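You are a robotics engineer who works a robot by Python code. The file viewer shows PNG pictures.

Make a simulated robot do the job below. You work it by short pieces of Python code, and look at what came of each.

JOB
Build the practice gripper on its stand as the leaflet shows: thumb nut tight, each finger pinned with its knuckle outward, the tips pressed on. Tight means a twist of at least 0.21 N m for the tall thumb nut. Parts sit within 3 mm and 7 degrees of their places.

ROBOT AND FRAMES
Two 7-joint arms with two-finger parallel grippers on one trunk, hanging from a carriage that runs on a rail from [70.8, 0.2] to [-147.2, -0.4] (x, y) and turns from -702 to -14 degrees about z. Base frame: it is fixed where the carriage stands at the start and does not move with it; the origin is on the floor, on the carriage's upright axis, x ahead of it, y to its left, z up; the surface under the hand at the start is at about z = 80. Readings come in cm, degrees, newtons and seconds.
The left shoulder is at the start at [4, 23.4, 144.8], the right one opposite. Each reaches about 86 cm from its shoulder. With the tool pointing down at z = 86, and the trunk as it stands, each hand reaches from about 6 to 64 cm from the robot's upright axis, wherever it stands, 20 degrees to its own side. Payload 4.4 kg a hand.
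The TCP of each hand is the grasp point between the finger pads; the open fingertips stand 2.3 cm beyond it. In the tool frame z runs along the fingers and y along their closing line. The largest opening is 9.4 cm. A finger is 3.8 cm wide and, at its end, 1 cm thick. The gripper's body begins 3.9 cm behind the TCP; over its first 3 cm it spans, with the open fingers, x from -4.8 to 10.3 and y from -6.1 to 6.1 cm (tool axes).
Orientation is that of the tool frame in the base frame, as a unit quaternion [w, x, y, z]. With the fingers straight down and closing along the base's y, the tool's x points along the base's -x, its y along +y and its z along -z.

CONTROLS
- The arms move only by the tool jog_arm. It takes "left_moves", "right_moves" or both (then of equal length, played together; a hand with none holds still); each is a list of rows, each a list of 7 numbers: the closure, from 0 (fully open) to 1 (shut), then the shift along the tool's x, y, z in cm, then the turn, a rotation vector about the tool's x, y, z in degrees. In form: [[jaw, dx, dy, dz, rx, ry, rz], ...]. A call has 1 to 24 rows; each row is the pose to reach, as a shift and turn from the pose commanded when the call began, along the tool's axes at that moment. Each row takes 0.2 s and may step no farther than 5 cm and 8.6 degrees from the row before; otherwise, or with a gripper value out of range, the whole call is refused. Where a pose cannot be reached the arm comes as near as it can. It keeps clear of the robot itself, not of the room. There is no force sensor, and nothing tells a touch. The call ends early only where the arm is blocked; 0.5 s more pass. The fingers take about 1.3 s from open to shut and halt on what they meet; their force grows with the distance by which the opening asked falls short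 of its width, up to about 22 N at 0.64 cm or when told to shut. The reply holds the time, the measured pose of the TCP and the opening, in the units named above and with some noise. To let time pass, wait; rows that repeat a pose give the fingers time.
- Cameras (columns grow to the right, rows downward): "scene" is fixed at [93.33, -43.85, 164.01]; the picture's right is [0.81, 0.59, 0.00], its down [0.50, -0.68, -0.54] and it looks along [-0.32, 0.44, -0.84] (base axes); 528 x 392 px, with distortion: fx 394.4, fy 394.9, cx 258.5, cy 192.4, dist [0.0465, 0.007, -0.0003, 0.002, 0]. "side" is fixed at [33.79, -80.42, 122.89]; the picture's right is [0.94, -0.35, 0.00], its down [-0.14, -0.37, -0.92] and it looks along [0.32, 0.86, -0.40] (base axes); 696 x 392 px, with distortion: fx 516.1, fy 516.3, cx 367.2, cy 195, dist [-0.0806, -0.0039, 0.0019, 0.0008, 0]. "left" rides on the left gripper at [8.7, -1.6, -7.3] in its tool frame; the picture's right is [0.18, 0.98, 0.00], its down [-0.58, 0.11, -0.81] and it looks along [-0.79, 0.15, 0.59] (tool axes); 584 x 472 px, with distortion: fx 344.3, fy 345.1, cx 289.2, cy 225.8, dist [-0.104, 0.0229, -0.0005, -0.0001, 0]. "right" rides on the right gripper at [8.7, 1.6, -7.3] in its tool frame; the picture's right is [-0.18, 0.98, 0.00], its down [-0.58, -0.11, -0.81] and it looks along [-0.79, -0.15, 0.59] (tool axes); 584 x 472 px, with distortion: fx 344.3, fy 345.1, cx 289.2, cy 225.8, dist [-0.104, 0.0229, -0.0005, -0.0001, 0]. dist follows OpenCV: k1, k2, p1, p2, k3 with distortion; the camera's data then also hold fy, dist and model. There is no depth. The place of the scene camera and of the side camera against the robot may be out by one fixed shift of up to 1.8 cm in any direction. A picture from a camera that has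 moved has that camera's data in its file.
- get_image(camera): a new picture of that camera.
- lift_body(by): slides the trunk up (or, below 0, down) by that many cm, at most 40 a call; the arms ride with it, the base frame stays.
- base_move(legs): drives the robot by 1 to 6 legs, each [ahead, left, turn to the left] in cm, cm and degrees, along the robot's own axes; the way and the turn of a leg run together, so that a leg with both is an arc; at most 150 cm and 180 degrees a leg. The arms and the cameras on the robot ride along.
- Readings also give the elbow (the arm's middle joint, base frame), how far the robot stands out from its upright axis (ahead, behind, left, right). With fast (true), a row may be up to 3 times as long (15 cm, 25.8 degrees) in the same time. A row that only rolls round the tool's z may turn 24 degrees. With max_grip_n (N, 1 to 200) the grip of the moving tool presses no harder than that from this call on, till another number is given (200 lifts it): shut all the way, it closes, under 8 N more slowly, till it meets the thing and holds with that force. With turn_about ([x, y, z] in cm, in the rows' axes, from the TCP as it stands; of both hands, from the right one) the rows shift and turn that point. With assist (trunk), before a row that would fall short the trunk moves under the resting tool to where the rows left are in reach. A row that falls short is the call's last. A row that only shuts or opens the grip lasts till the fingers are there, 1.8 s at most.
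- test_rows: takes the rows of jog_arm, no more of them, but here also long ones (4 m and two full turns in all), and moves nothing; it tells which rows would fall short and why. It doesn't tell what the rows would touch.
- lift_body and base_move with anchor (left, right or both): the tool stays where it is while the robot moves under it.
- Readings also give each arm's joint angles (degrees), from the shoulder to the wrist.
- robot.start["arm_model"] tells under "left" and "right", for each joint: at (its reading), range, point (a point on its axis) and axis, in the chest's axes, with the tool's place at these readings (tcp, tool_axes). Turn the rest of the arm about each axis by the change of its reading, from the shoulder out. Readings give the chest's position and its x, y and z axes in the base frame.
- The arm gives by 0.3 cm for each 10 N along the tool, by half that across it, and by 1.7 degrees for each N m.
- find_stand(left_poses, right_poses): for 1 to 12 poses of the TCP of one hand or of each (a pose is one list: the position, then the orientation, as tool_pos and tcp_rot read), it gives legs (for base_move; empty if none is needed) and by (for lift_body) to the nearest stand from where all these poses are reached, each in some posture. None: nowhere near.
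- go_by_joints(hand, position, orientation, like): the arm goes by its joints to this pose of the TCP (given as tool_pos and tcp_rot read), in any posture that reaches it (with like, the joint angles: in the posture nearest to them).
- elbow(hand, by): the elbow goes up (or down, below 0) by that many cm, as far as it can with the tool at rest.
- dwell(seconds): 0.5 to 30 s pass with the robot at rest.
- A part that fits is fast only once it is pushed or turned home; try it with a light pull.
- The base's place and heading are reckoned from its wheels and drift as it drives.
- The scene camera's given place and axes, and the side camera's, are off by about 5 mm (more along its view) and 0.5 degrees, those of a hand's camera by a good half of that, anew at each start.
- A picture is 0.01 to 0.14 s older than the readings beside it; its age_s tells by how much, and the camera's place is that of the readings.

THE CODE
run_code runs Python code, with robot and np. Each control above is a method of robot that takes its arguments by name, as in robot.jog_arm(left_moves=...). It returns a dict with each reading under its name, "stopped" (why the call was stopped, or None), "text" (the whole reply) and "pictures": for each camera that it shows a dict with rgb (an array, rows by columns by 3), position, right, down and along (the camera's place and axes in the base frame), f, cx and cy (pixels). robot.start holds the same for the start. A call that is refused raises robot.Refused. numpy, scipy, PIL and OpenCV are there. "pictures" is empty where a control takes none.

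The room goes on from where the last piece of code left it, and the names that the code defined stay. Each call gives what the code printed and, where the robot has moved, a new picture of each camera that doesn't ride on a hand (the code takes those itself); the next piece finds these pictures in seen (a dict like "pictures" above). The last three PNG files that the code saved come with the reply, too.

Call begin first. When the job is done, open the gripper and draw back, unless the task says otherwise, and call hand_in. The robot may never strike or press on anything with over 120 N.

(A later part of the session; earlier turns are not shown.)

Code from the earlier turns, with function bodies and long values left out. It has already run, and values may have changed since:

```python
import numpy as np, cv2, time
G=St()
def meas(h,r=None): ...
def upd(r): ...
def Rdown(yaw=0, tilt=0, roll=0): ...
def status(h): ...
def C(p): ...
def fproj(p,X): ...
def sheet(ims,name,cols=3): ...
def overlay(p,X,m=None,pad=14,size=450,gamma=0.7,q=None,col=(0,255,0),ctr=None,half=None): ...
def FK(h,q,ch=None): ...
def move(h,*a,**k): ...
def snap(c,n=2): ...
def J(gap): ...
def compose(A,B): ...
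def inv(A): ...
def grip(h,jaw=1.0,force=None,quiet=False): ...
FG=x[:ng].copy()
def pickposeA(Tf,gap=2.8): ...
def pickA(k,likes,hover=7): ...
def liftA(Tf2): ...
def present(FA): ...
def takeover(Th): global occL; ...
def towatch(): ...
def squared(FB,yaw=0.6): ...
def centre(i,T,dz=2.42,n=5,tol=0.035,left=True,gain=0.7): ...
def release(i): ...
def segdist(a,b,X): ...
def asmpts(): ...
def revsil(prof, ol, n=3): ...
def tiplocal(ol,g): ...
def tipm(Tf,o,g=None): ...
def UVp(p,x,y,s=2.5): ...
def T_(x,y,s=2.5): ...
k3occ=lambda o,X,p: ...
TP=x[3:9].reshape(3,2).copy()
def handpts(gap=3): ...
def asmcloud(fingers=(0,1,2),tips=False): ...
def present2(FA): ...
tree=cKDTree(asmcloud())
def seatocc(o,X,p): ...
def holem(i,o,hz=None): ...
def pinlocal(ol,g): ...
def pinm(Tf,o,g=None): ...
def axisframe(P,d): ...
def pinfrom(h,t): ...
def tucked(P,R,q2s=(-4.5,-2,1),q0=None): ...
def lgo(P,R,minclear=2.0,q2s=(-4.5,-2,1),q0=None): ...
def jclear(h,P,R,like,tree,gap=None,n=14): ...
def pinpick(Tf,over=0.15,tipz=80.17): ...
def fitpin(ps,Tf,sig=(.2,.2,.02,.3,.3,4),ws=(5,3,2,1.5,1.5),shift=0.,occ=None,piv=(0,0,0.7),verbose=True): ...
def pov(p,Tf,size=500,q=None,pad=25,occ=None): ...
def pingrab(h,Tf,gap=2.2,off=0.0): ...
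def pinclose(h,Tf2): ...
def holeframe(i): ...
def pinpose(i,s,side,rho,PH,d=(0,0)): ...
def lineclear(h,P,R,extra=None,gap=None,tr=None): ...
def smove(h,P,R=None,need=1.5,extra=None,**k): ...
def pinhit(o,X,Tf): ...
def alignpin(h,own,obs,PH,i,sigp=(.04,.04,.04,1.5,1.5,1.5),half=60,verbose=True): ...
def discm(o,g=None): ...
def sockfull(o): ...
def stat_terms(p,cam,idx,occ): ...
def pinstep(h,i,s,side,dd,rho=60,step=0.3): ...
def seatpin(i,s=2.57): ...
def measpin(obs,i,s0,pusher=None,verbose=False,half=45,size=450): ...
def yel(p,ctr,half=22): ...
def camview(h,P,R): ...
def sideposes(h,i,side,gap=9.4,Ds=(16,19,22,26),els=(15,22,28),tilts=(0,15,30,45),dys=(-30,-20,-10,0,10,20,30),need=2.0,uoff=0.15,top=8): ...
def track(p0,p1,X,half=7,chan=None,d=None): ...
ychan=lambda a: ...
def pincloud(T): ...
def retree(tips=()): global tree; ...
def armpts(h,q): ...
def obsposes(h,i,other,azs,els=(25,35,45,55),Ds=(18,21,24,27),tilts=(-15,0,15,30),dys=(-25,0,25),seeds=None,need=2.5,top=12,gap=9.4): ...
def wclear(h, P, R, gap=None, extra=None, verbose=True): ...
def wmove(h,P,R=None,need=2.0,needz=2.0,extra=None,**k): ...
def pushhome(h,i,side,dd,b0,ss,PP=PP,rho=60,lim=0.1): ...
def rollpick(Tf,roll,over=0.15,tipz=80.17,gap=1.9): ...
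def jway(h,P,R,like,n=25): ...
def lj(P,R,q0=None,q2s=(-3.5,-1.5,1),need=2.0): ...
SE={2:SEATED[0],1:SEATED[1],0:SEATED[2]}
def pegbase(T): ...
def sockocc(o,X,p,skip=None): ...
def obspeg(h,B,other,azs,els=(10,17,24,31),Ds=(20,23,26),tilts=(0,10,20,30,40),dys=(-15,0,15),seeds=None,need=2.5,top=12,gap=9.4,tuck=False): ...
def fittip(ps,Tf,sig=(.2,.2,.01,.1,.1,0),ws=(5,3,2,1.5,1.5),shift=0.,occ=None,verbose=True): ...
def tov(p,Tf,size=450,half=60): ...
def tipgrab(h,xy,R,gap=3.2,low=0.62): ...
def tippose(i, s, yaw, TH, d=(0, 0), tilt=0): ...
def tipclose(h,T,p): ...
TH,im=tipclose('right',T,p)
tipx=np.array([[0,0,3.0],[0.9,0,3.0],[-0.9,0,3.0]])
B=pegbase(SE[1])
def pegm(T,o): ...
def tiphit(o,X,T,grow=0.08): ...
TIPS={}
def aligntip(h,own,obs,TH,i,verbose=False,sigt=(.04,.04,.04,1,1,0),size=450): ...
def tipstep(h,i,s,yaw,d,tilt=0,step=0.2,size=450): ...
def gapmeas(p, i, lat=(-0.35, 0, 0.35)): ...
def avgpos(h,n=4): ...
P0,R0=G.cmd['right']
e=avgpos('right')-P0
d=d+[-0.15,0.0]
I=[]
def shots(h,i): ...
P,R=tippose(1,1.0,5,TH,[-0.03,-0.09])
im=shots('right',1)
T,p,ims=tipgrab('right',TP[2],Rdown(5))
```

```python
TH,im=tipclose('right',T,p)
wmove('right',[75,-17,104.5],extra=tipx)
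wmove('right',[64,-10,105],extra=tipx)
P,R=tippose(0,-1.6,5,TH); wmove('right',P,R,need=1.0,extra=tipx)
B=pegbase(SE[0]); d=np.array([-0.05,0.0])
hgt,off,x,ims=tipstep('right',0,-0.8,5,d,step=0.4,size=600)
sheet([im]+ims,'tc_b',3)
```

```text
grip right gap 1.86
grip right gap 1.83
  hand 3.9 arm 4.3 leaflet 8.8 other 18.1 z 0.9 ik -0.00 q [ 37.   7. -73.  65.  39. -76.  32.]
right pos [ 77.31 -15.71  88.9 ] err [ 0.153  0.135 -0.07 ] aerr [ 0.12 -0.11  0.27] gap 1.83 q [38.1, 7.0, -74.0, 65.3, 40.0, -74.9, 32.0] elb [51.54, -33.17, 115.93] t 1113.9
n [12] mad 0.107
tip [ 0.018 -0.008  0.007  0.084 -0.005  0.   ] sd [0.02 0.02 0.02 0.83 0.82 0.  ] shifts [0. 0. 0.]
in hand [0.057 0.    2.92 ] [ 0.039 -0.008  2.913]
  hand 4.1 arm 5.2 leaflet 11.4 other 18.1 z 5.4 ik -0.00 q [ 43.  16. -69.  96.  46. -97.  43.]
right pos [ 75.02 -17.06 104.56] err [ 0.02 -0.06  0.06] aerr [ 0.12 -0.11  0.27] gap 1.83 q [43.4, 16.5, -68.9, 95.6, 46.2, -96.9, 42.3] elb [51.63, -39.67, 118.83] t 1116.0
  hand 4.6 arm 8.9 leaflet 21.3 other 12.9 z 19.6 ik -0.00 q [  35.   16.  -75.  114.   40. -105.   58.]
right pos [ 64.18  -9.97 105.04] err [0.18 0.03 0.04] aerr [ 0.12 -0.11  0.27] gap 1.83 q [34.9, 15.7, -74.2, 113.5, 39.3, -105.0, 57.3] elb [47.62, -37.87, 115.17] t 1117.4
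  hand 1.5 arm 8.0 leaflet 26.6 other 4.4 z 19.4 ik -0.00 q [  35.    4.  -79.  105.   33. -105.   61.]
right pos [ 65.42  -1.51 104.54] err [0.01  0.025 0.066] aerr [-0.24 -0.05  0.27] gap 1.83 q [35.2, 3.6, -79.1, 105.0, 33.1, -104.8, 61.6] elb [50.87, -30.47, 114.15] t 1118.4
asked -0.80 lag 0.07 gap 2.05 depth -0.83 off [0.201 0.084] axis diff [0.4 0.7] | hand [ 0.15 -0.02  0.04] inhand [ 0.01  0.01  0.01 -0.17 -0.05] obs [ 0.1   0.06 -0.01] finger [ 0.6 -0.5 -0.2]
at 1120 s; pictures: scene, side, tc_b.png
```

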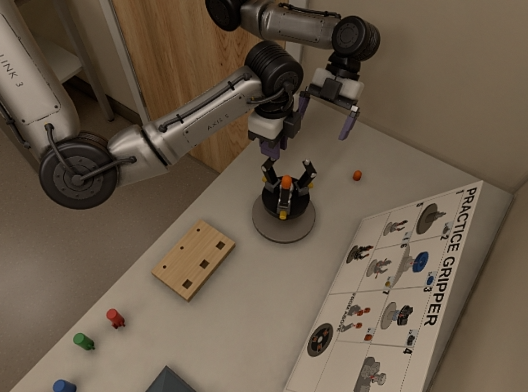

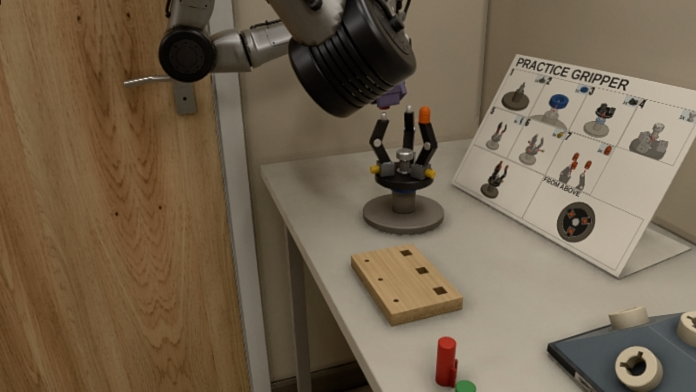

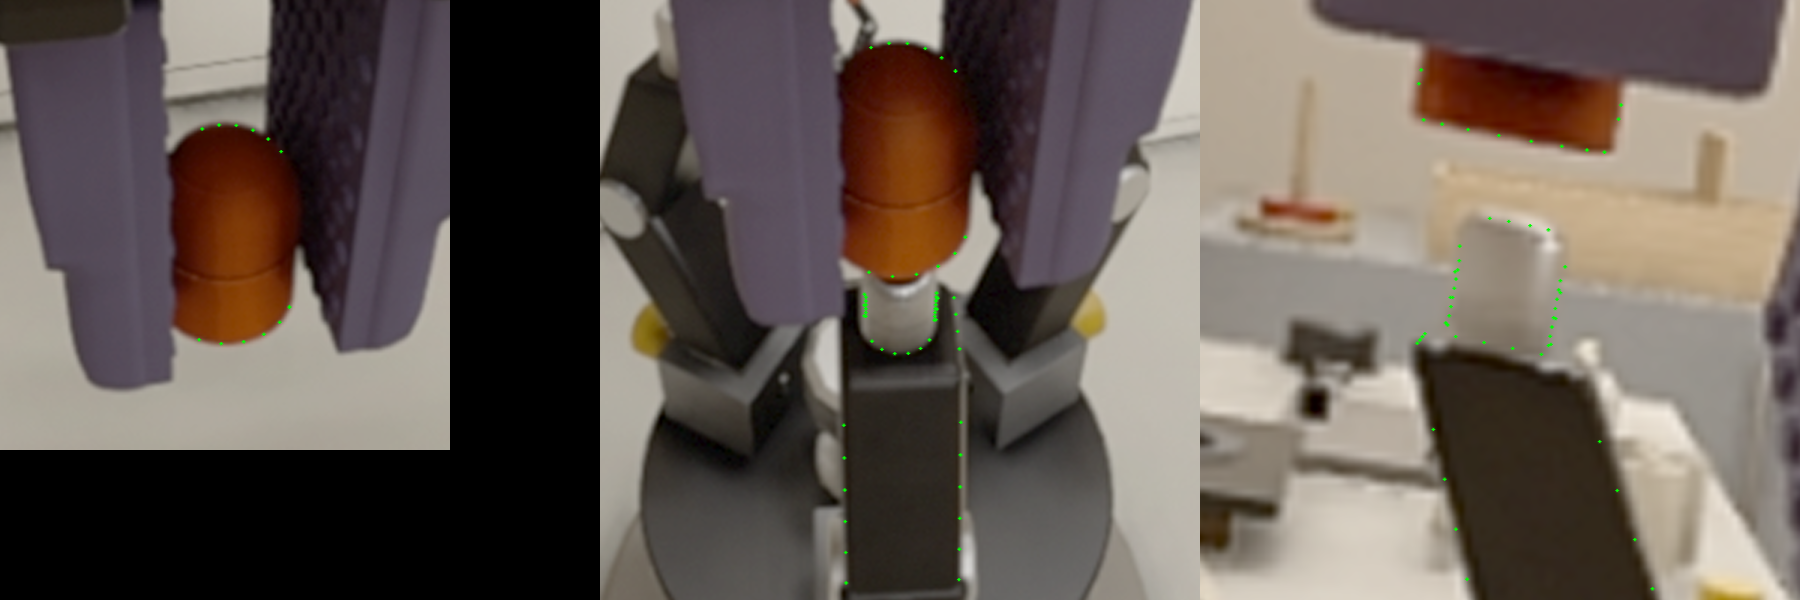

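```python
d=np.array([-0.19,-0.06]); I=[]
for s in(-1.0,-0.2):
    hgt,off,x,ims=tipstep('right',0,s,5,d); I+=ims
sheet(I,'tc_c',4)
```

```text
asked -1.00 lag 0.15 gap 2.25 depth -1.03 off [ 0.051 -0.033] axis diff [0.5 0.6] | hand [ 0.15 -0.06  0.03] inhand [ 0.01  0.01  0.01 -0.11  0.12] obs [ 0.1   0.05 -0.02] finger [ 0.4 -0.4 -0.3]
asked -0.20 lag 0.14 gap 1.46 depth -0.24 off [ 0.022 -0.087] axis diff [ 0.5 -0.2] | hand [ 0.12 -0.    0.03] inhand [ 0.02 -0.01  0.01  0.07  0.11] obs [ 0.1   0.04 -0.04] finger [-0.1 -0.4 -0. ]
at 1122 s; pictures: scene, side, tc_c.png
```

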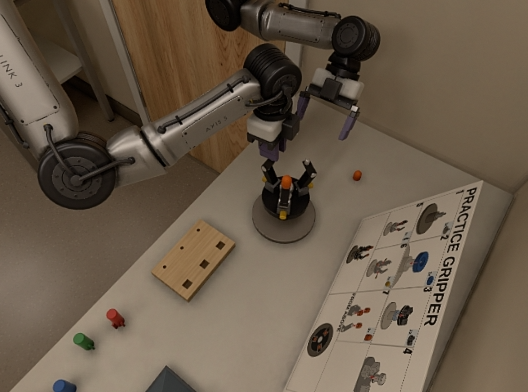

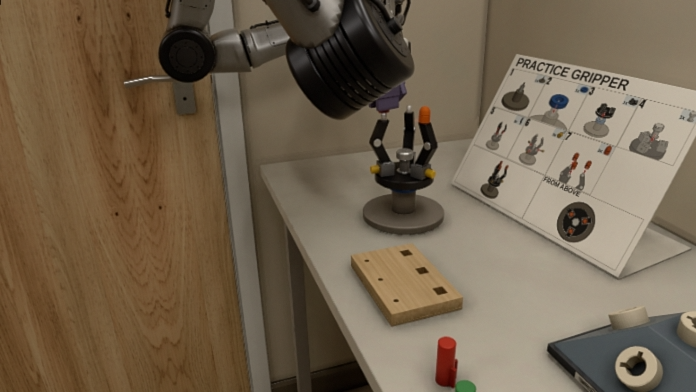

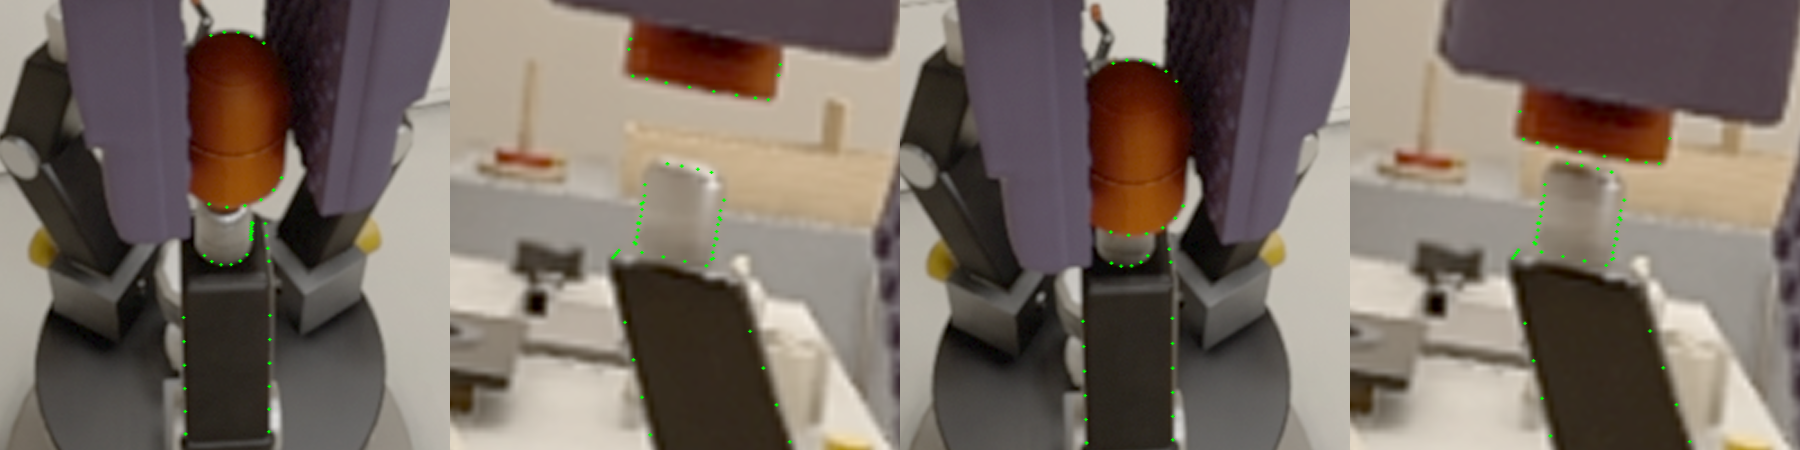

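```python
d=np.array([-0.15,0.0]); I=[]
def press(h,i,yaw,d,ss,comp,tilt=0):
    I=[]; g=None
    for s in ss:
        lag=0 if g is None else max(0,(s_prev-(FG[14]-g))-0.05)
        P,R=tippose(i,s,yaw,TH,d+np.array(comp)*lag,tilt); move(h,P,R,step=0.15,quiet=True); upd(robot.dwell(seconds=0.5))
        ob=snap('left' if h=='right' else 'right',5); g=gapmeas(ob,i); s_prev=s
        print('s %.2f gap %.2f lag %.2f'%(s,g,s-(FG[14]-g)),'err',(meas(h)[0]-P).round(2))
        I.append(overlay(ob,np.zeros((1,3))+[0,0,500],size=360,ctr=pegbase(SE[i])+[0,0,0.5],half=40,gamma=0.6))
        if g>0.9 and s>0.65: print('stuck at the top'); break
        if s-(FG[14]-g)>0.85: print('high force'); break
    return I
I=press('right',0,5,d,(0.15,0.45,0.75,1.05,1.3,1.55,1.8),(-0.45,0))
sheet(I,'tc_d',4)
```

```text
s 0.15 gap 1.15 lag 0.09 err [ 0.13 -0.02  0.15]
s 0.45 gap 0.90 lag 0.14 err [ 0.08 -0.05  0.16]
s 0.75 gap 0.70 lag 0.23 err [ 0.1  -0.08  0.31]
s 1.05 gap 0.50 lag 0.34 err [ 0.03 -0.01  0.29]
s 1.30 gap 0.10 lag 0.19 err [ 0.22 -0.07  0.34]
s 1.55 gap 0.12 lag 0.45 err [ 0.11 -0.03  0.44]
s 1.80 gap 0.01 lag 0.60 err [ 0.27 -0.01  0.5 ]
at 1131 s; pictures: scene, side, tc_d.png
```

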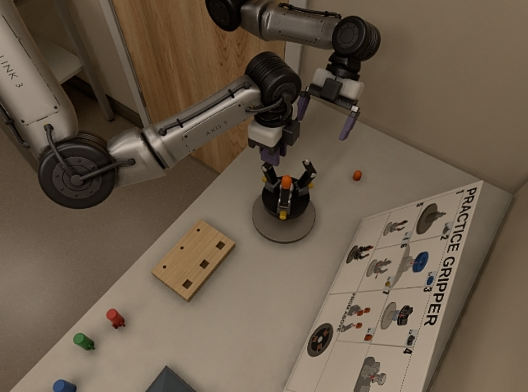

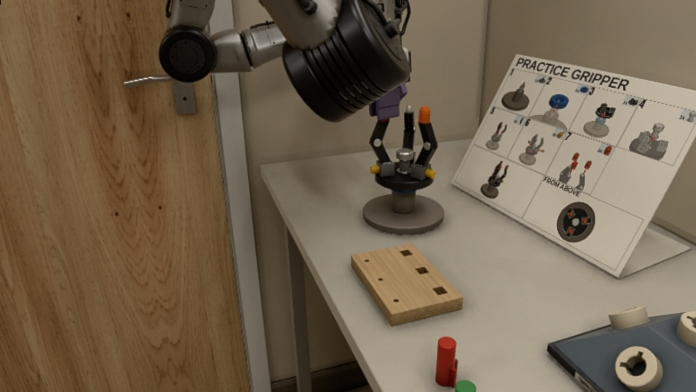

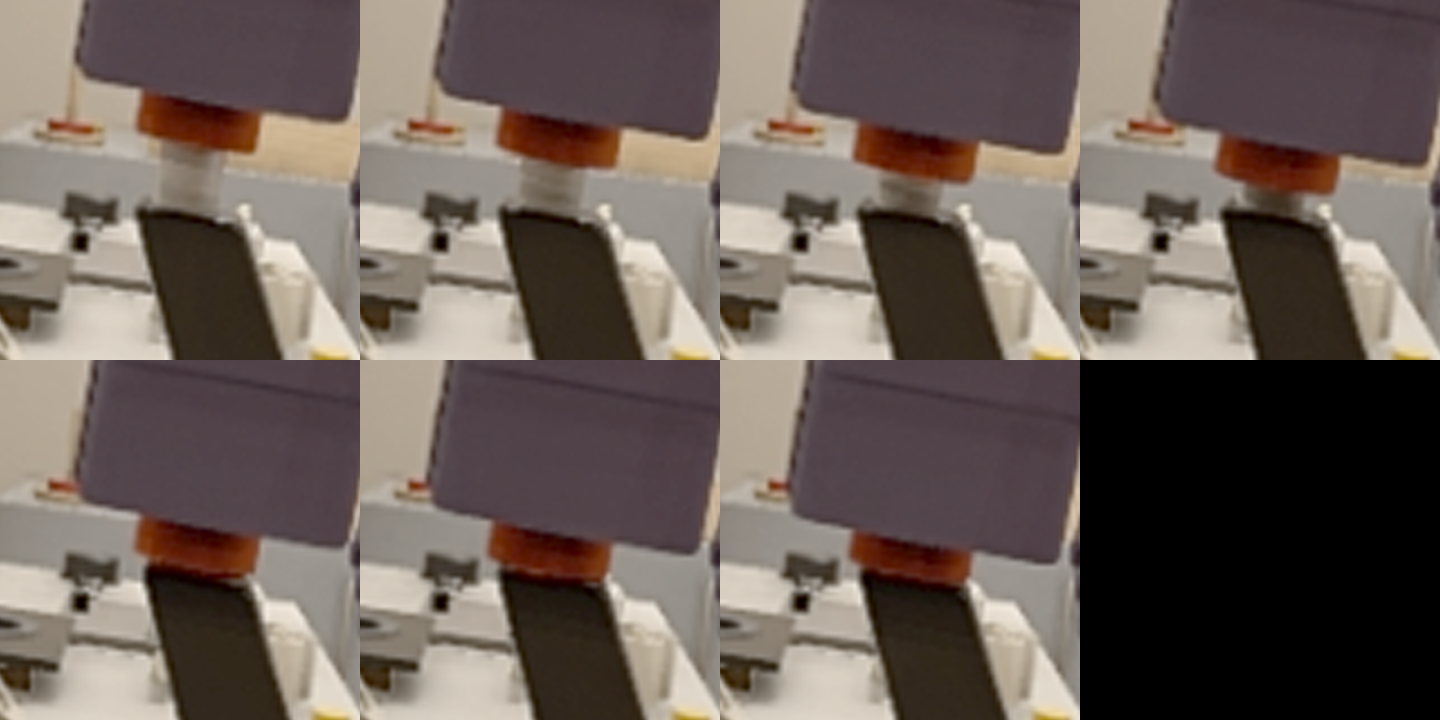

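```python
I=[]
P,R=tippose(0,2.0,5,TH,d+[-0.3,0]); move('right',P,R,step=0.15,quiet=True); upd(robot.dwell(seconds=0.5)); I.append(shots('right',0))
P,R=tippose(0,1.35,5,TH,d); move('right',P,R,step=0.2,quiet=True); upd(robot.dwell(seconds=0.5))
grip('right',J(2.5)); I.append(shots('right',0))
grip('right',1,2); upd(robot.dwell(seconds=0.5))
P,R=tippose(0,0.9,5,TH,d); move('right',P,R,step=0.1,quiet=True); upd(robot.dwell(seconds=0.5)); I.append(shots('right',0))
P,R=tippose(0,1.1,5,TH,d); move('right',P,R,step=0.1,quiet=True)
grip('right',J(3.2),200,quiet=True)
move('right',P+[-0.2,0,3.6],R,step=1,quiet=True); upd(robot.dwell(seconds=0.5)); I.append(shots('right',0))
TIPS[0]=(pegbase(SE[0]),SE[0][1]); retree((0,1))
sheet(I,'tc_e',4)
```

```text
gap 0.02 err [ 0.22 -0.03  0.59]
grip right gap 2.53
   gap 0.12 err [0.05 0.01 0.  ]
grip right gap 1.85
   gap 0.19 err [ 0.04 -0.03 -0.04]
   gap 0.07 err [ 0.2  -0.01  0.02]
at 1143 s; pictures: scene, side, tc_e.png
```

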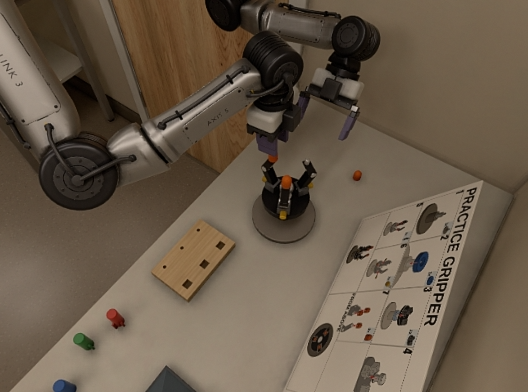

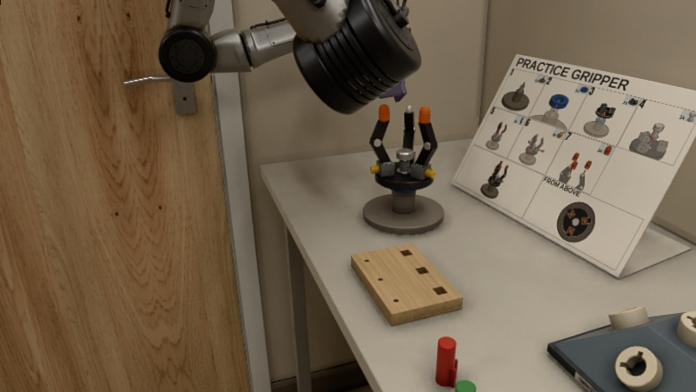

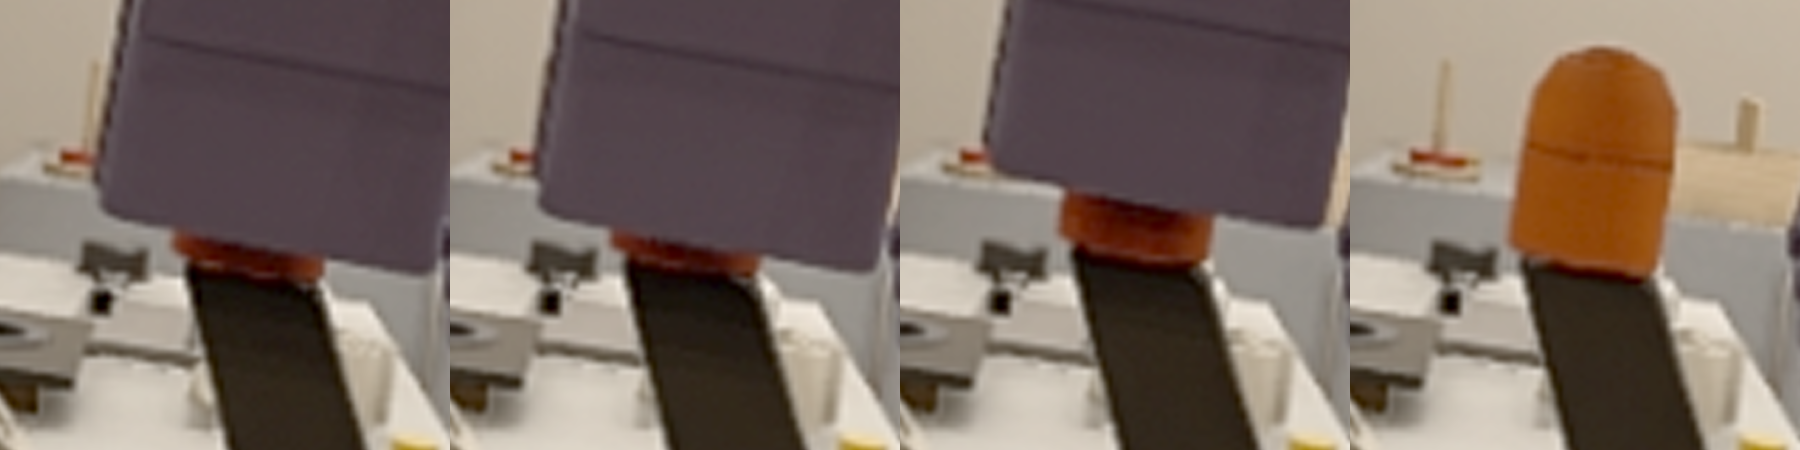

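```python
def zoomtip(p,i,half=26,size=450): return overlay(p,np.zeros((1,3))+[0,0,500],size=size,ctr=pegbase(SE[i])+[0,0,0.4],half=half,gamma=0.5)
def toppress(h,i,yaw,d,overs,comp=(-0.45,0),tilt=0):
    oh='left' if h=='right' else 'right'; I=[zoomtip(snap(oh,8),i)]
    THt=(np.array([0,0,2.3+2.63]),Rdown(yaw,tilt).T)
    grip(h,1,200,quiet=True)
    for ov in overs:
        P,R=tippose(i,FG[14]+ov,yaw,THt,d+np.array(comp)*max(0,ov),tilt); move(h,P,R,step=0.15,quiet=True); upd(robot.dwell(seconds=0.5))
        ob=snap(oh,6); print('over %.2f gap %.2f'%(ov,gapmeas(ob,i)),'err',(meas(h)[0]-P).round(2)); I.append(zoomtip(ob,i))
    P,R=tippose(i,FG[14]-0.2,yaw,THt,d,tilt); move(h,P,R,step=0.2,quiet=True)
    P,R=tippose(i,FG[14]-1.2,yaw,THt,d,tilt); move(h,P,R,step=0.5,quiet=True); upd(robot.dwell(seconds=0.5))
    ob=snap(oh,8); print('free gap %.2f'%gapmeas(ob,i)); I.append(zoomtip(ob,i)); return I
print(G.cmd['right'][0], pegbase(SE[0])+[0,0,4.93])
I=toppress('right',0,5,np.array([-0.1,0]),(-0.2,0.3,0.7,1.0))
sheet(I,'tc_f',3)
```

```text
[ 65.221  -1.56  105.379] [ 65.696  -1.594 103.675]
over -0.20 gap 0.07 err [ 0.14 -0.02  0.13]
over 0.30 gap 0.02 err [ 0.24 -0.09  0.34]
over 0.70 gap -0.00 err [0.17 0.01 0.71]
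over 1.00 gap 0.00 err [0.3  0.11 1.  ]
free gap 0.01
at 1155 s; pictures: scene, side, tc_f.png
```

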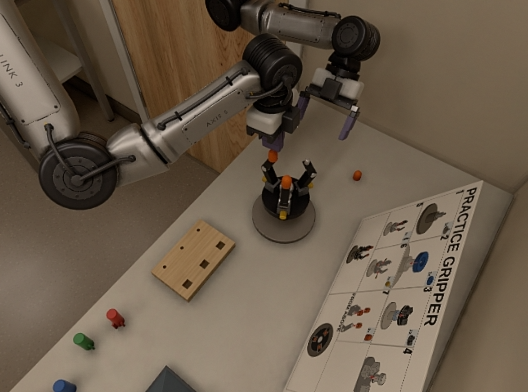

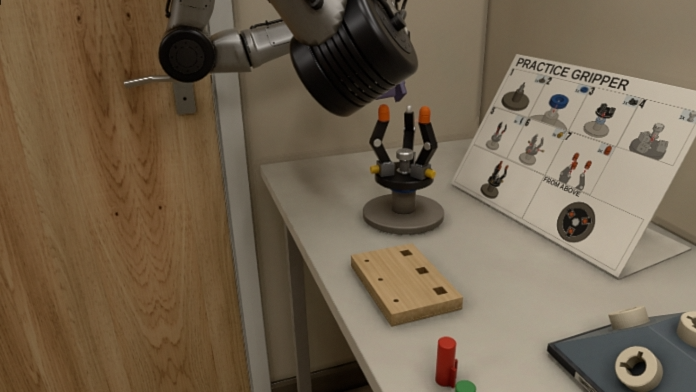

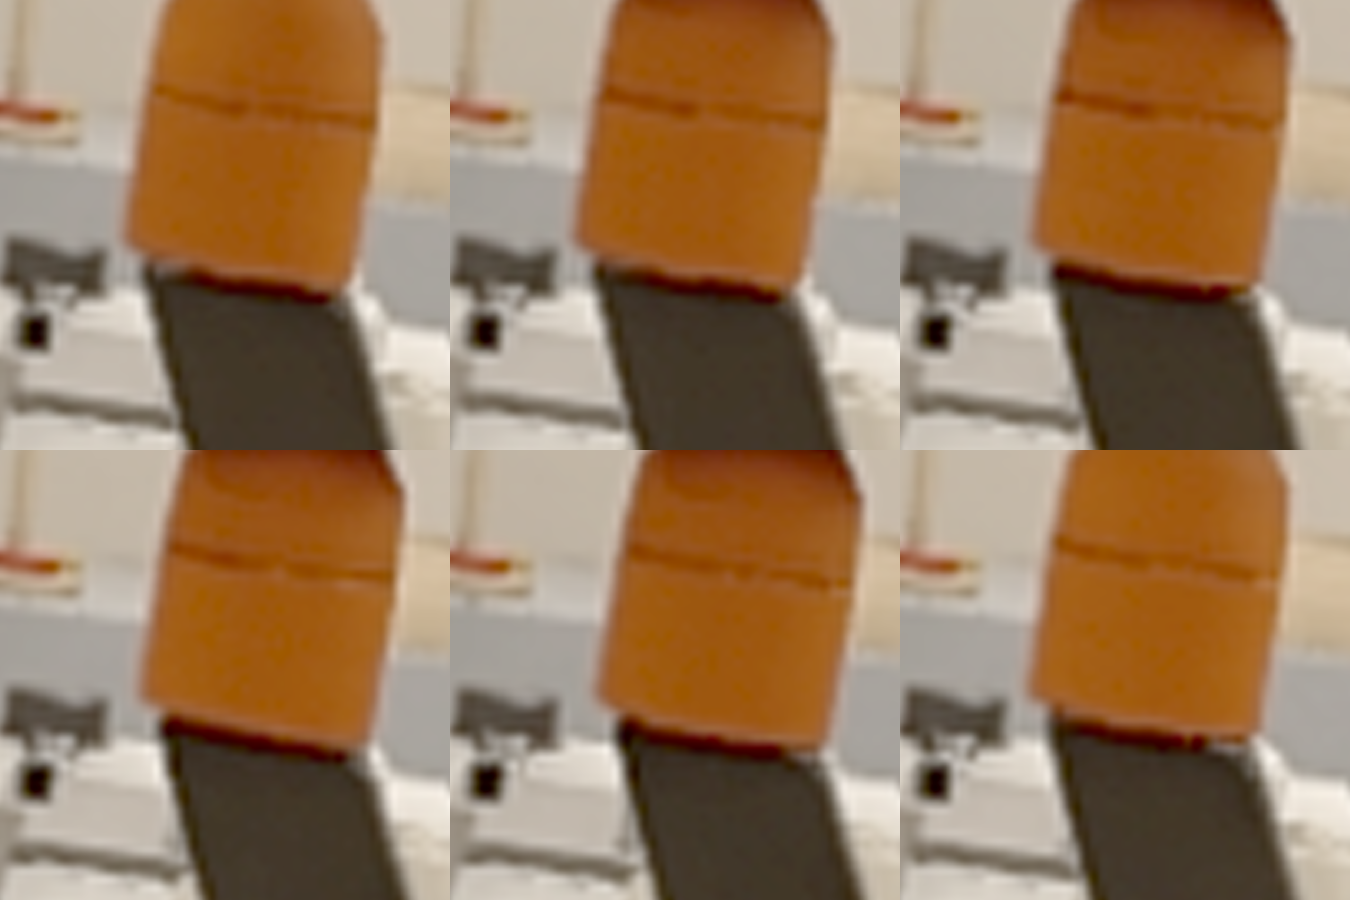

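```python
THt=(np.array([0,0,2.3+2.63]),np.eye(3)*[1,-1,-1])
P,R=tippose(1,FG[14]-1.8,5,(THt[0],Rdown(5).T))
wmove('right',G.cmd['right'][0]+[0,0,0.8],need=0.8)
wmove('right',P,R,need=1.2)
I=toppress('right',1,5,np.array([-0.05,-0.08]),(-0.2,0.3,0.8))
sheet(I,'tb_h',3)
```

```text
hand 2.0 arm 7.8 leaflet 27.4 other 4.8 z 21.2 ik -0.00 q [  35.    3.  -78.  107.   34. -107.   62.]
right pos [ 65.43  -1.6  105.8 ] err [ 0.2   -0.064  0.136] aerr [-0.12 -0.04  0.15] gap 0.0 q [35.4, 3.7, -78.3, 106.8, 33.7, -106.6, 62.0] elb [50.96, -30.32, 114.67] t 1155.8
  hand 1.8 arm 7.6 leaflet 22.7 other 5.6 z 21.1 ik -0.00 q [  39.    6.  -72.   99.   41. -102.   53.]
right pos [ 71.24  -5.63 105.66] err [ 0.011 -0.114  0.189] aerr [0.01 0.02 0.16] gap 0.0 q [39.6, 5.8, -72.1, 98.6, 42.1, -101.3, 53.1] elb [52.52, -32.9, 116.64] t 1156.9
over -0.20 gap 0.01 err [ 0.13 -0.03  0.08]
over 0.30 gap -0.00 err [ 0.14 -0.06  0.39]
over 0.80 gap -0.06 err [0.39 0.11 0.93]
free gap -0.01
at 1167 s; pictures: scene, side, tb_h.png
```

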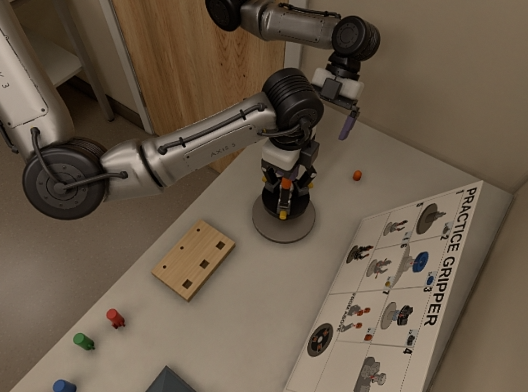

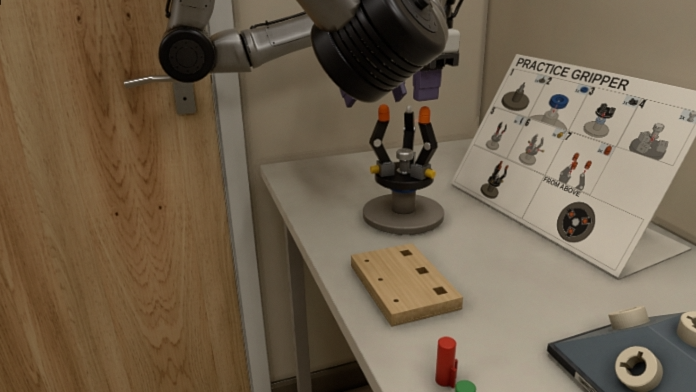

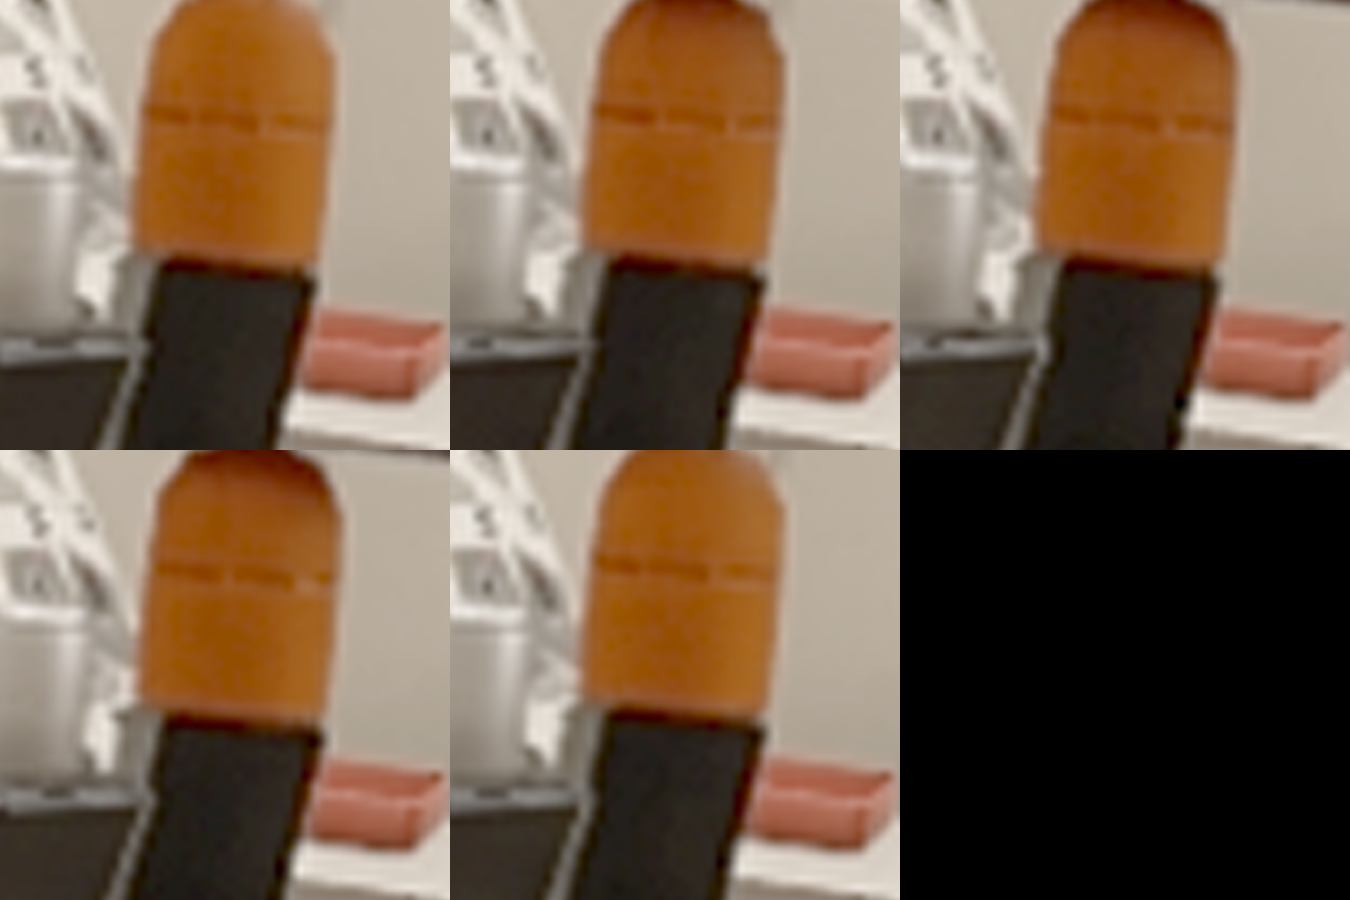

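```python
wmove('right',G.cmd['right'][0]+[0,0,1.5],need=0.8)
wmove('right',[64,-17,105],Rdown(45,15),need=2)
THa=(np.array([0,0,2.3])+Rdown(-50,12).T@[0,0,-0.62],Rdown(-50,12).T)
oth=[]
for s in(-1.8,0,1.2):
    P,R=tippose(2,s,-50,THa,tilt=12); lk=tucked(P,R,(-2,),[-5,0,0,120,5,-100,-25])[0]; el=FK('left',lk)[2][3]; print(P.round(1),lk.round(0),el.round(0),'clear %.1f'%tree.query(P+handpts(3.2)@R.T)[0].min()); oth.append((P,R,lk))
cand=obspeg('right',[pegbase(SE[2])],oth,azs=(-130,-123,-116),els=(3,10),Ds=(24,27,30),tilts=(30,40),dys=(-10,0,10),seeds=[[30,30,-70,110,55,-60,-20]],top=20)
```

```text
hand 2.7 arm 8.5 leaflet 23.2 other 9.5 z 22.0 ik -0.00 q [  40.    6.  -72.  100.   42. -103.   54.]
right pos [ 71.32  -5.83 106.41] err [ 0.142 -0.263  0.038] aerr [ 0.13 -0.08  0.04] gap 0.0 q [39.7, 5.8, -71.4, 99.5, 42.3, -102.5, 53.2] elb [52.57, -32.45, 116.53] t 1167.6
  hand 2.6 arm 8.4 leaflet 23.8 other 10.4 z 20.3 ik -0.00 q [ 40.  33. -79. 122.  41. -81.  17.]
right pos [ 64.16 -17.11 105.05] err [ 0.16 -0.11  0.05] aerr [0.2  0.02 0.34] gap 0.0 q [39.9, 33.5, -78.8, 121.7, 41.4, -80.5, 16.5] elb [43.48, -47.84, 120.26] t 1169.2
[ 71.5   2.1 104.6] [  -8.   -2.  -10.  126.    5. -108.  -19.] [ 43.  20. 107.] clear 2.5
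[ 71.5   2.  102.8] [  -9.   -2.  -10.  124.    4. -104.  -19.] [ 43.  20. 107.] clear 0.9
[ 71.5   2.  101.6] [ -10.   -2.  -10.  122.    4. -102.  -19.] [ 42.  20. 107.] clear 0.9
0 24 3 -130 50 40 2.9 6.8 [ 64.9  -9.5 100.9] [ 19.  28. -67. 115.  28. -56.  -0.] [ 36. -41. 112.]
1 24 3 -130 60 40 2.7 6.5 [ 63.5  -8.1 100.9] [ 21.  28. -70. 115.  35. -55.  -9.] [ 37. -42. 113.]
2 24 3 -123 57 40 3.2 7.0 [ 66.3 -10.3 100.9] [ 23.  28. -68. 112.  38. -54.  -9.] [ 38. -43. 114.]
3 24 3 -116 64 40 3.6 7.2 [ 67.8 -10.8 100.9] [ 27.  28. -69. 109.  48. -53. -20.] [ 40. -43. 115.]
4 24 10 -130 50 30 2.9 5.5 [ 65.   -9.4 101.8] [ 24.  25. -70. 116.  29. -70.   4.] [ 39. -41. 113.]
5 24 10 -130 50 40 3.2 6.7 [ 65.1  -9.3 103.8] [ 21.  28. -66. 119.  29. -60.   2.] [ 37. -42. 113.]
6 24 10 -130 60 30 2.7 5.2 [ 63.6  -8.1 101.8] [ 26.  25. -73. 116.  34. -69.  -3.] [ 40. -41. 114.]
7 24 10 -130 60 40 3.0 6.3 [ 63.7  -7.9 103.8] [ 23.  28. -70. 119.  36. -59.  -6.] [ 38. -42. 114.]
8 24 10 -123 57 30 3.2 5.7 [ 66.4 -10.2 101.8] [ 28.  26. -71. 113.  37. -67.  -4.] [ 41. -42. 114.]
9 24 10 -123 57 40 3.4 6.8 [ 66.5 -10.  103.8] [ 25.  28. -68. 116.  39. -58.  -7.] [ 39. -43. 114.]
10 24 10 -123 67 30 2.5 5.3 [ 64.8  -9.  101.8] [ 30.  26. -74. 114.  42. -67. -12.] [ 42. -42. 115.]
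11 24 10 -123 67 40 2.8 6.4 [ 64.9  -8.8 103.8] [ 27.  29. -70. 116.  46. -58. -16.] [ 40. -44. 115.]
12 24 10 -116 64 30 3.6 5.9 [ 67.8 -10.7 101.8] [ 32.  26. -72. 110.  44. -66. -13.] [ 43. -43. 115.]
13 24 10 -116 64 40 3.7 7.0 [ 67.9 -10.5 103.8] [ 29.  28. -68. 112.  48. -57. -16.] [ 41. -44. 115.]
14 24 10 -116 74 40 2.7 6.6 [ 66.2  -9.5 103.8] [ 31.  29. -71. 112.  55. -58. -26.] [ 42. -44. 116.]
15 27 3 -130 50 40 5.9 9.8 [ 63.  -11.8 101. ] [ 17.  32. -66. 119.  29. -55.  -1.] [ 34. -44. 113.]
16 27 3 -130 60 40 5.6 9.5 [ 61.6 -10.4 101. ] [ 20.  33. -70. 119.  36. -54. -10.] [ 35. -44. 114.]
17 27 3 -123 57 40 6.2 9.9 [ 64.7 -12.8 101. ] [ 22.  33. -67. 115.  40. -53. -11.] [ 36. -45. 115.]
18 27 3 -123 67 40 5.3 9.5 [ 63.1 -11.6 101. ] [ 25.  33. -70. 115.  47. -53. -20.] [ 37. -45. 115.]
19 27 3 -116 64 40 6.6 10.1 [ 66.5 -13.5 101. ] [ 27.  33. -68. 111.  50. -52. -21.] [ 38. -46. 116.]
at 1169 s; pictures: scene, side
```

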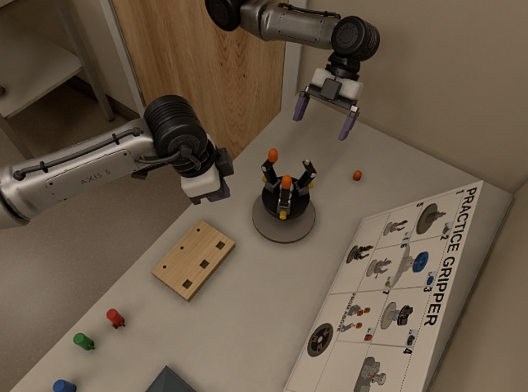

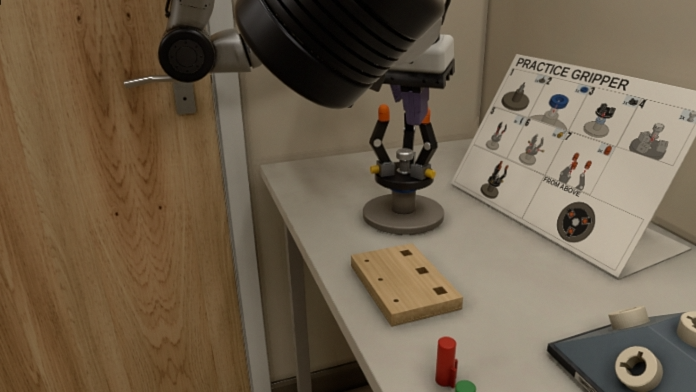

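```python
a=cand[17]; grip('right',0,quiet=True); wmove('right',a[11],a[10])
Rp=Rdown(-50,12)
lj([77.9,18.6,92],Rp,q0=[-10,0,10,100,10,-85,-45],need=2.5)
T,p,ims=tipgrab('left',TP[0],Rp)
print(T[0],compose(inv(p['cmd']),T)[0])
sheet(ims,'ta_a',3)
```

```text
hand 6.2 arm 10.8 leaflet 24.1 other 13.8 z 16.0 ik -0.00 q [ 33.  35. -80. 115.  38. -46.  -0.]
right pos [ 64.92 -12.84 101.21] err [ 0.243 -0.059  0.186] aerr [-0.3  -0.08  0.08] gap 9.41 q [32.5, 35.4, -79.8, 115.1, 38.2, -46.9, -0.5] elb [39.67, -47.78, 117.89] t 1172.5
  hand 7.0 arm 11.8 leaflet 11.3 other 13.7 z 7.4 elbow-room 7.1 wall 6.0 q [ -8.  -4.  21. 105.   9. -89. -51.] err 0.00
gbj ik err 0.0 q [ -8.  -4.  21. 105.   9. -89. -51.] max elbow y 23.9 min z 92.0
left pos [77.92 18.68 91.97] err [ 0.02  0.08 -0.03] aerr [ 0.17  0.01 -0.18] gap 9.4 q [-9.0, -1.8, 19.5, 105.4, 10.3, -88.5, -49.0] elb [43.43, 21.74, 107.17] t 1173.8
  hand 10.6 arm 11.5 leaflet 10.7 other 22.0 z 3.3 ik -0.00 q [ -9.  -2.  20.  98.  10. -81. -50.]
left pos [77.95 18.61 87.99] err [-0.044 -0.067  0.07 ] aerr [ 0.06  0.06 -0.09] gap 3.21 q [-8.8, -1.4, 19.2, 98.0, 10.5, -81.4, -49.8] elb [43.21, 21.52, 107.34] t 1176.6
n [36] mad 0.115
tip [-0.07   0.016  0.001  0.004  0.005  0.   ] sd [0.01 0.01 0.01 0.1  0.1  0.  ] shifts [0. 0. 0.]
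  hand 10.6 arm 11.4 leaflet 9.9 other 21.9 z 0.6 ik -0.00 q [ -8.  -1.  19.  93.  11. -77. -51.]
left pos [78.   18.74 85.2 ] err [ 0.076  0.047 -0.021] aerr [ 0.06  0.06 -0.09] gap 3.21 q [-8.0, -1.8, 19.7, 92.6, 10.3, -76.8, -51.3] elb [43.63, 21.42, 107.5] t 1178.1
n [36] mad 0.228
tip [-0.068  0.013  0.003  0.006  0.007  0.   ] sd [0.01 0.01 0.01 0.1  0.1  0.  ] shifts [0. 0. 0.]
  hand 10.7 arm 11.4 leaflet 9.5 other 21.6 z -1.7 ik -0.00 q [ -7.  -2.  20.  88.  11. -73. -52.]
left pos [77.92 18.85 82.94] err [0.064 0.144 0.017] aerr [ 0.06  0.06 -0.09] gap 3.21 q [-7.4, -1.4, 19.6, 87.8, 10.6, -72.8, -51.8] elb [44.2, 21.37, 107.33] t 1180.3
n [36] mad 0.153
tip [-0.021  0.015  0.003  0.     0.005  0.   ] sd [0.01 0.01 0.01 0.1  0.1  0.  ] shifts [0. 0. 0.]
[78.142 18.355 80.056] [ 0.153 -0.006  2.899]
at 1181 s; pictures: scene, side, ta_a.png
```

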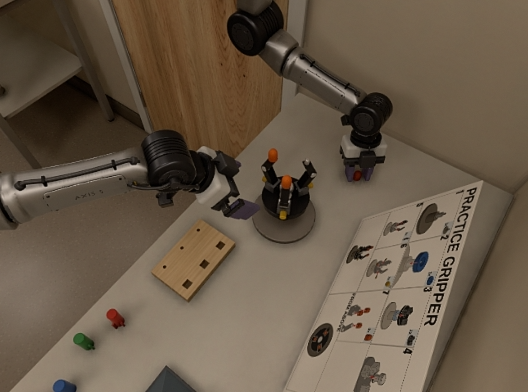

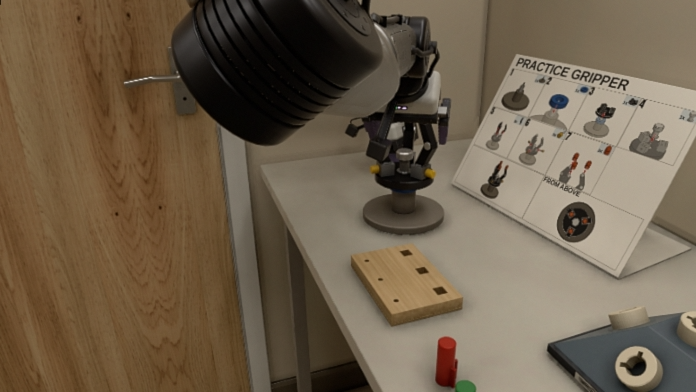

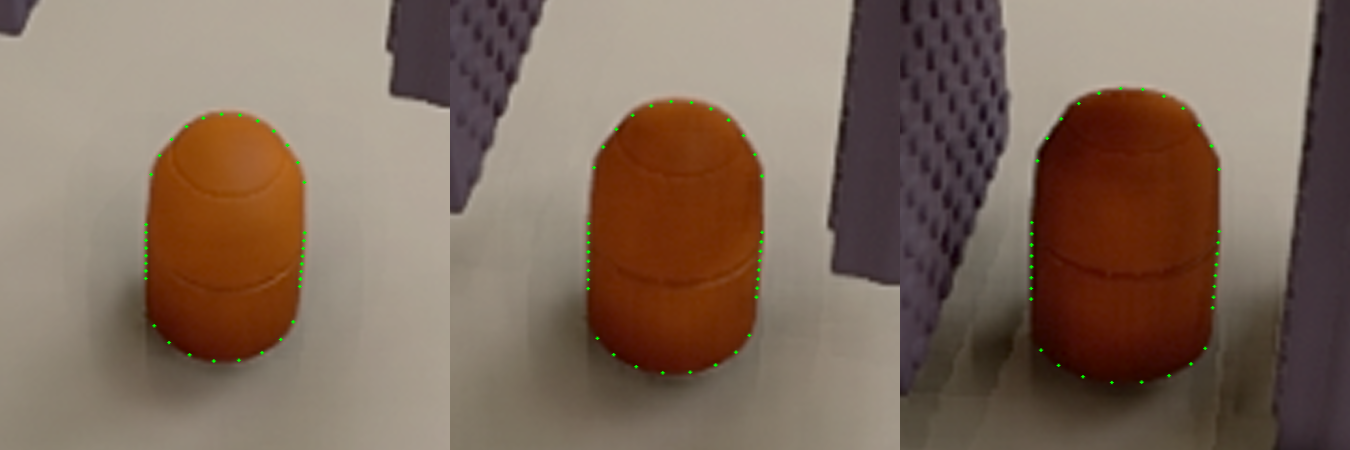

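```python
TH,im=tipclose('left',T,p)
tipx2=np.array([[0.15,0,3.0],[1.0,0,3.1],[-0.8,0,2.8]])
wmove('left',[77,14,101],extra=tipx2)
wmove('left',[74.5,8,105],extra=tipx2)
P,R=tippose(2,-1.7,-50,TH,tilt=12); wmove('left',P,R,need=1.0,extra=tipx2)
B=pegbase(SE[2]); d=np.array([0.0,0.0])
hgt,off,x,ims=tipstep('left',2,-0.8,-50,d,tilt=12,step=0.4,size=600); status('left')
sheet([im]+ims,'ta_b',3)
```

```text
grip left gap 1.82
grip left gap 1.76
  hand 10.6 arm 11.4 leaflet 9.9 other 21.8 z 0.5 ik -0.00 q [ -9.  -2.  20. 100.  11. -83. -50.]
left pos [77.91 18.73 88.96] err [0.054 0.024 0.037] aerr [ 0.06  0.06 -0.09] gap 1.76 q [-8.8, -2.1, 19.8, 100.0, 10.0, -83.3, -50.2] elb [43.23, 21.4, 107.33] t 1186.4
n [11] mad 0.184
tip [ 0.013 -0.026  0.014 -0.17   0.13   0.   ] sd [0.03 0.02 0.02 0.92 0.96 0.  ] shifts [0. 0. 0.]
in hand [ 0.153 -0.     2.899] [ 0.122 -0.011  2.891]
  hand 9.2 arm 11.1 leaflet 11.1 other 19.3 z 5.0 ik -0.00 q [  -7.   -6.   15.  120.    5. -104.  -44.]
left pos [ 77.1   14.04 101.05] err [0.1  0.04 0.05] aerr [ 0.06  0.06 -0.09] gap 1.76 q [-6.7, -5.4, 14.9, 120.3, 5.0, -104.0, -44.0] elb [43.63, 18.63, 107.36] t 1188.7
  hand 5.5 arm 10.5 leaflet 14.2 other 14.3 z 16.4 ik -0.00 q [  -6.  -11.    7.  127.   -3. -110.  -39.]
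left pos [ 74.41   8.07 105.1 ] err [-0.09  0.07  0.1 ] aerr [ 0.06  0.06 -0.09] gap 1.76 q [-6.4, -10.8, 6.5, 127.0, -2.9, -109.8, -39.6] elb [42.82, 14.66, 107.94] t 1189.8
  hand 1.4 arm 8.0 leaflet 18.1 other 8.1 z 19.3 ik -0.00 q [  -9.  -17.    0.  126.   -7. -107.  -36.]
left pos [ 71.67   2.07 104.46] err [ 0.115 -0.046 -0.058] aerr [-0.09 -0.19  0.  ] gap 1.76 q [-8.9, -10.6, -3.8, 126.0, -2.1, -107.5, -29.0] elb [41.09, 14.85, 108.13] t 1190.8
asked -0.80 lag 0.01 gap 2.07 depth -0.86 off [ 0.01  -0.057] axis diff [-0.  -0.3] | hand [ 0.03 -0.01  0.02] inhand [-0.01 -0.01  0.04  0.13  0.09] obs [ 0.12 -0.07  0.02] finger [-0.2  0.1  0.8]
left pos [ 71.55   2.04 103.63] err [ 0.023 -0.029  0.01 ] aerr [-0.15 -0.04 -0.02] gap 1.76 q [-9.5, -10.5, -3.8, 125.0, -1.9, -105.9, -29.1] elb [40.6, 15.15, 108.09] t 1192.3
at 1192 s; pictures: scene, side, ta_b.png
```

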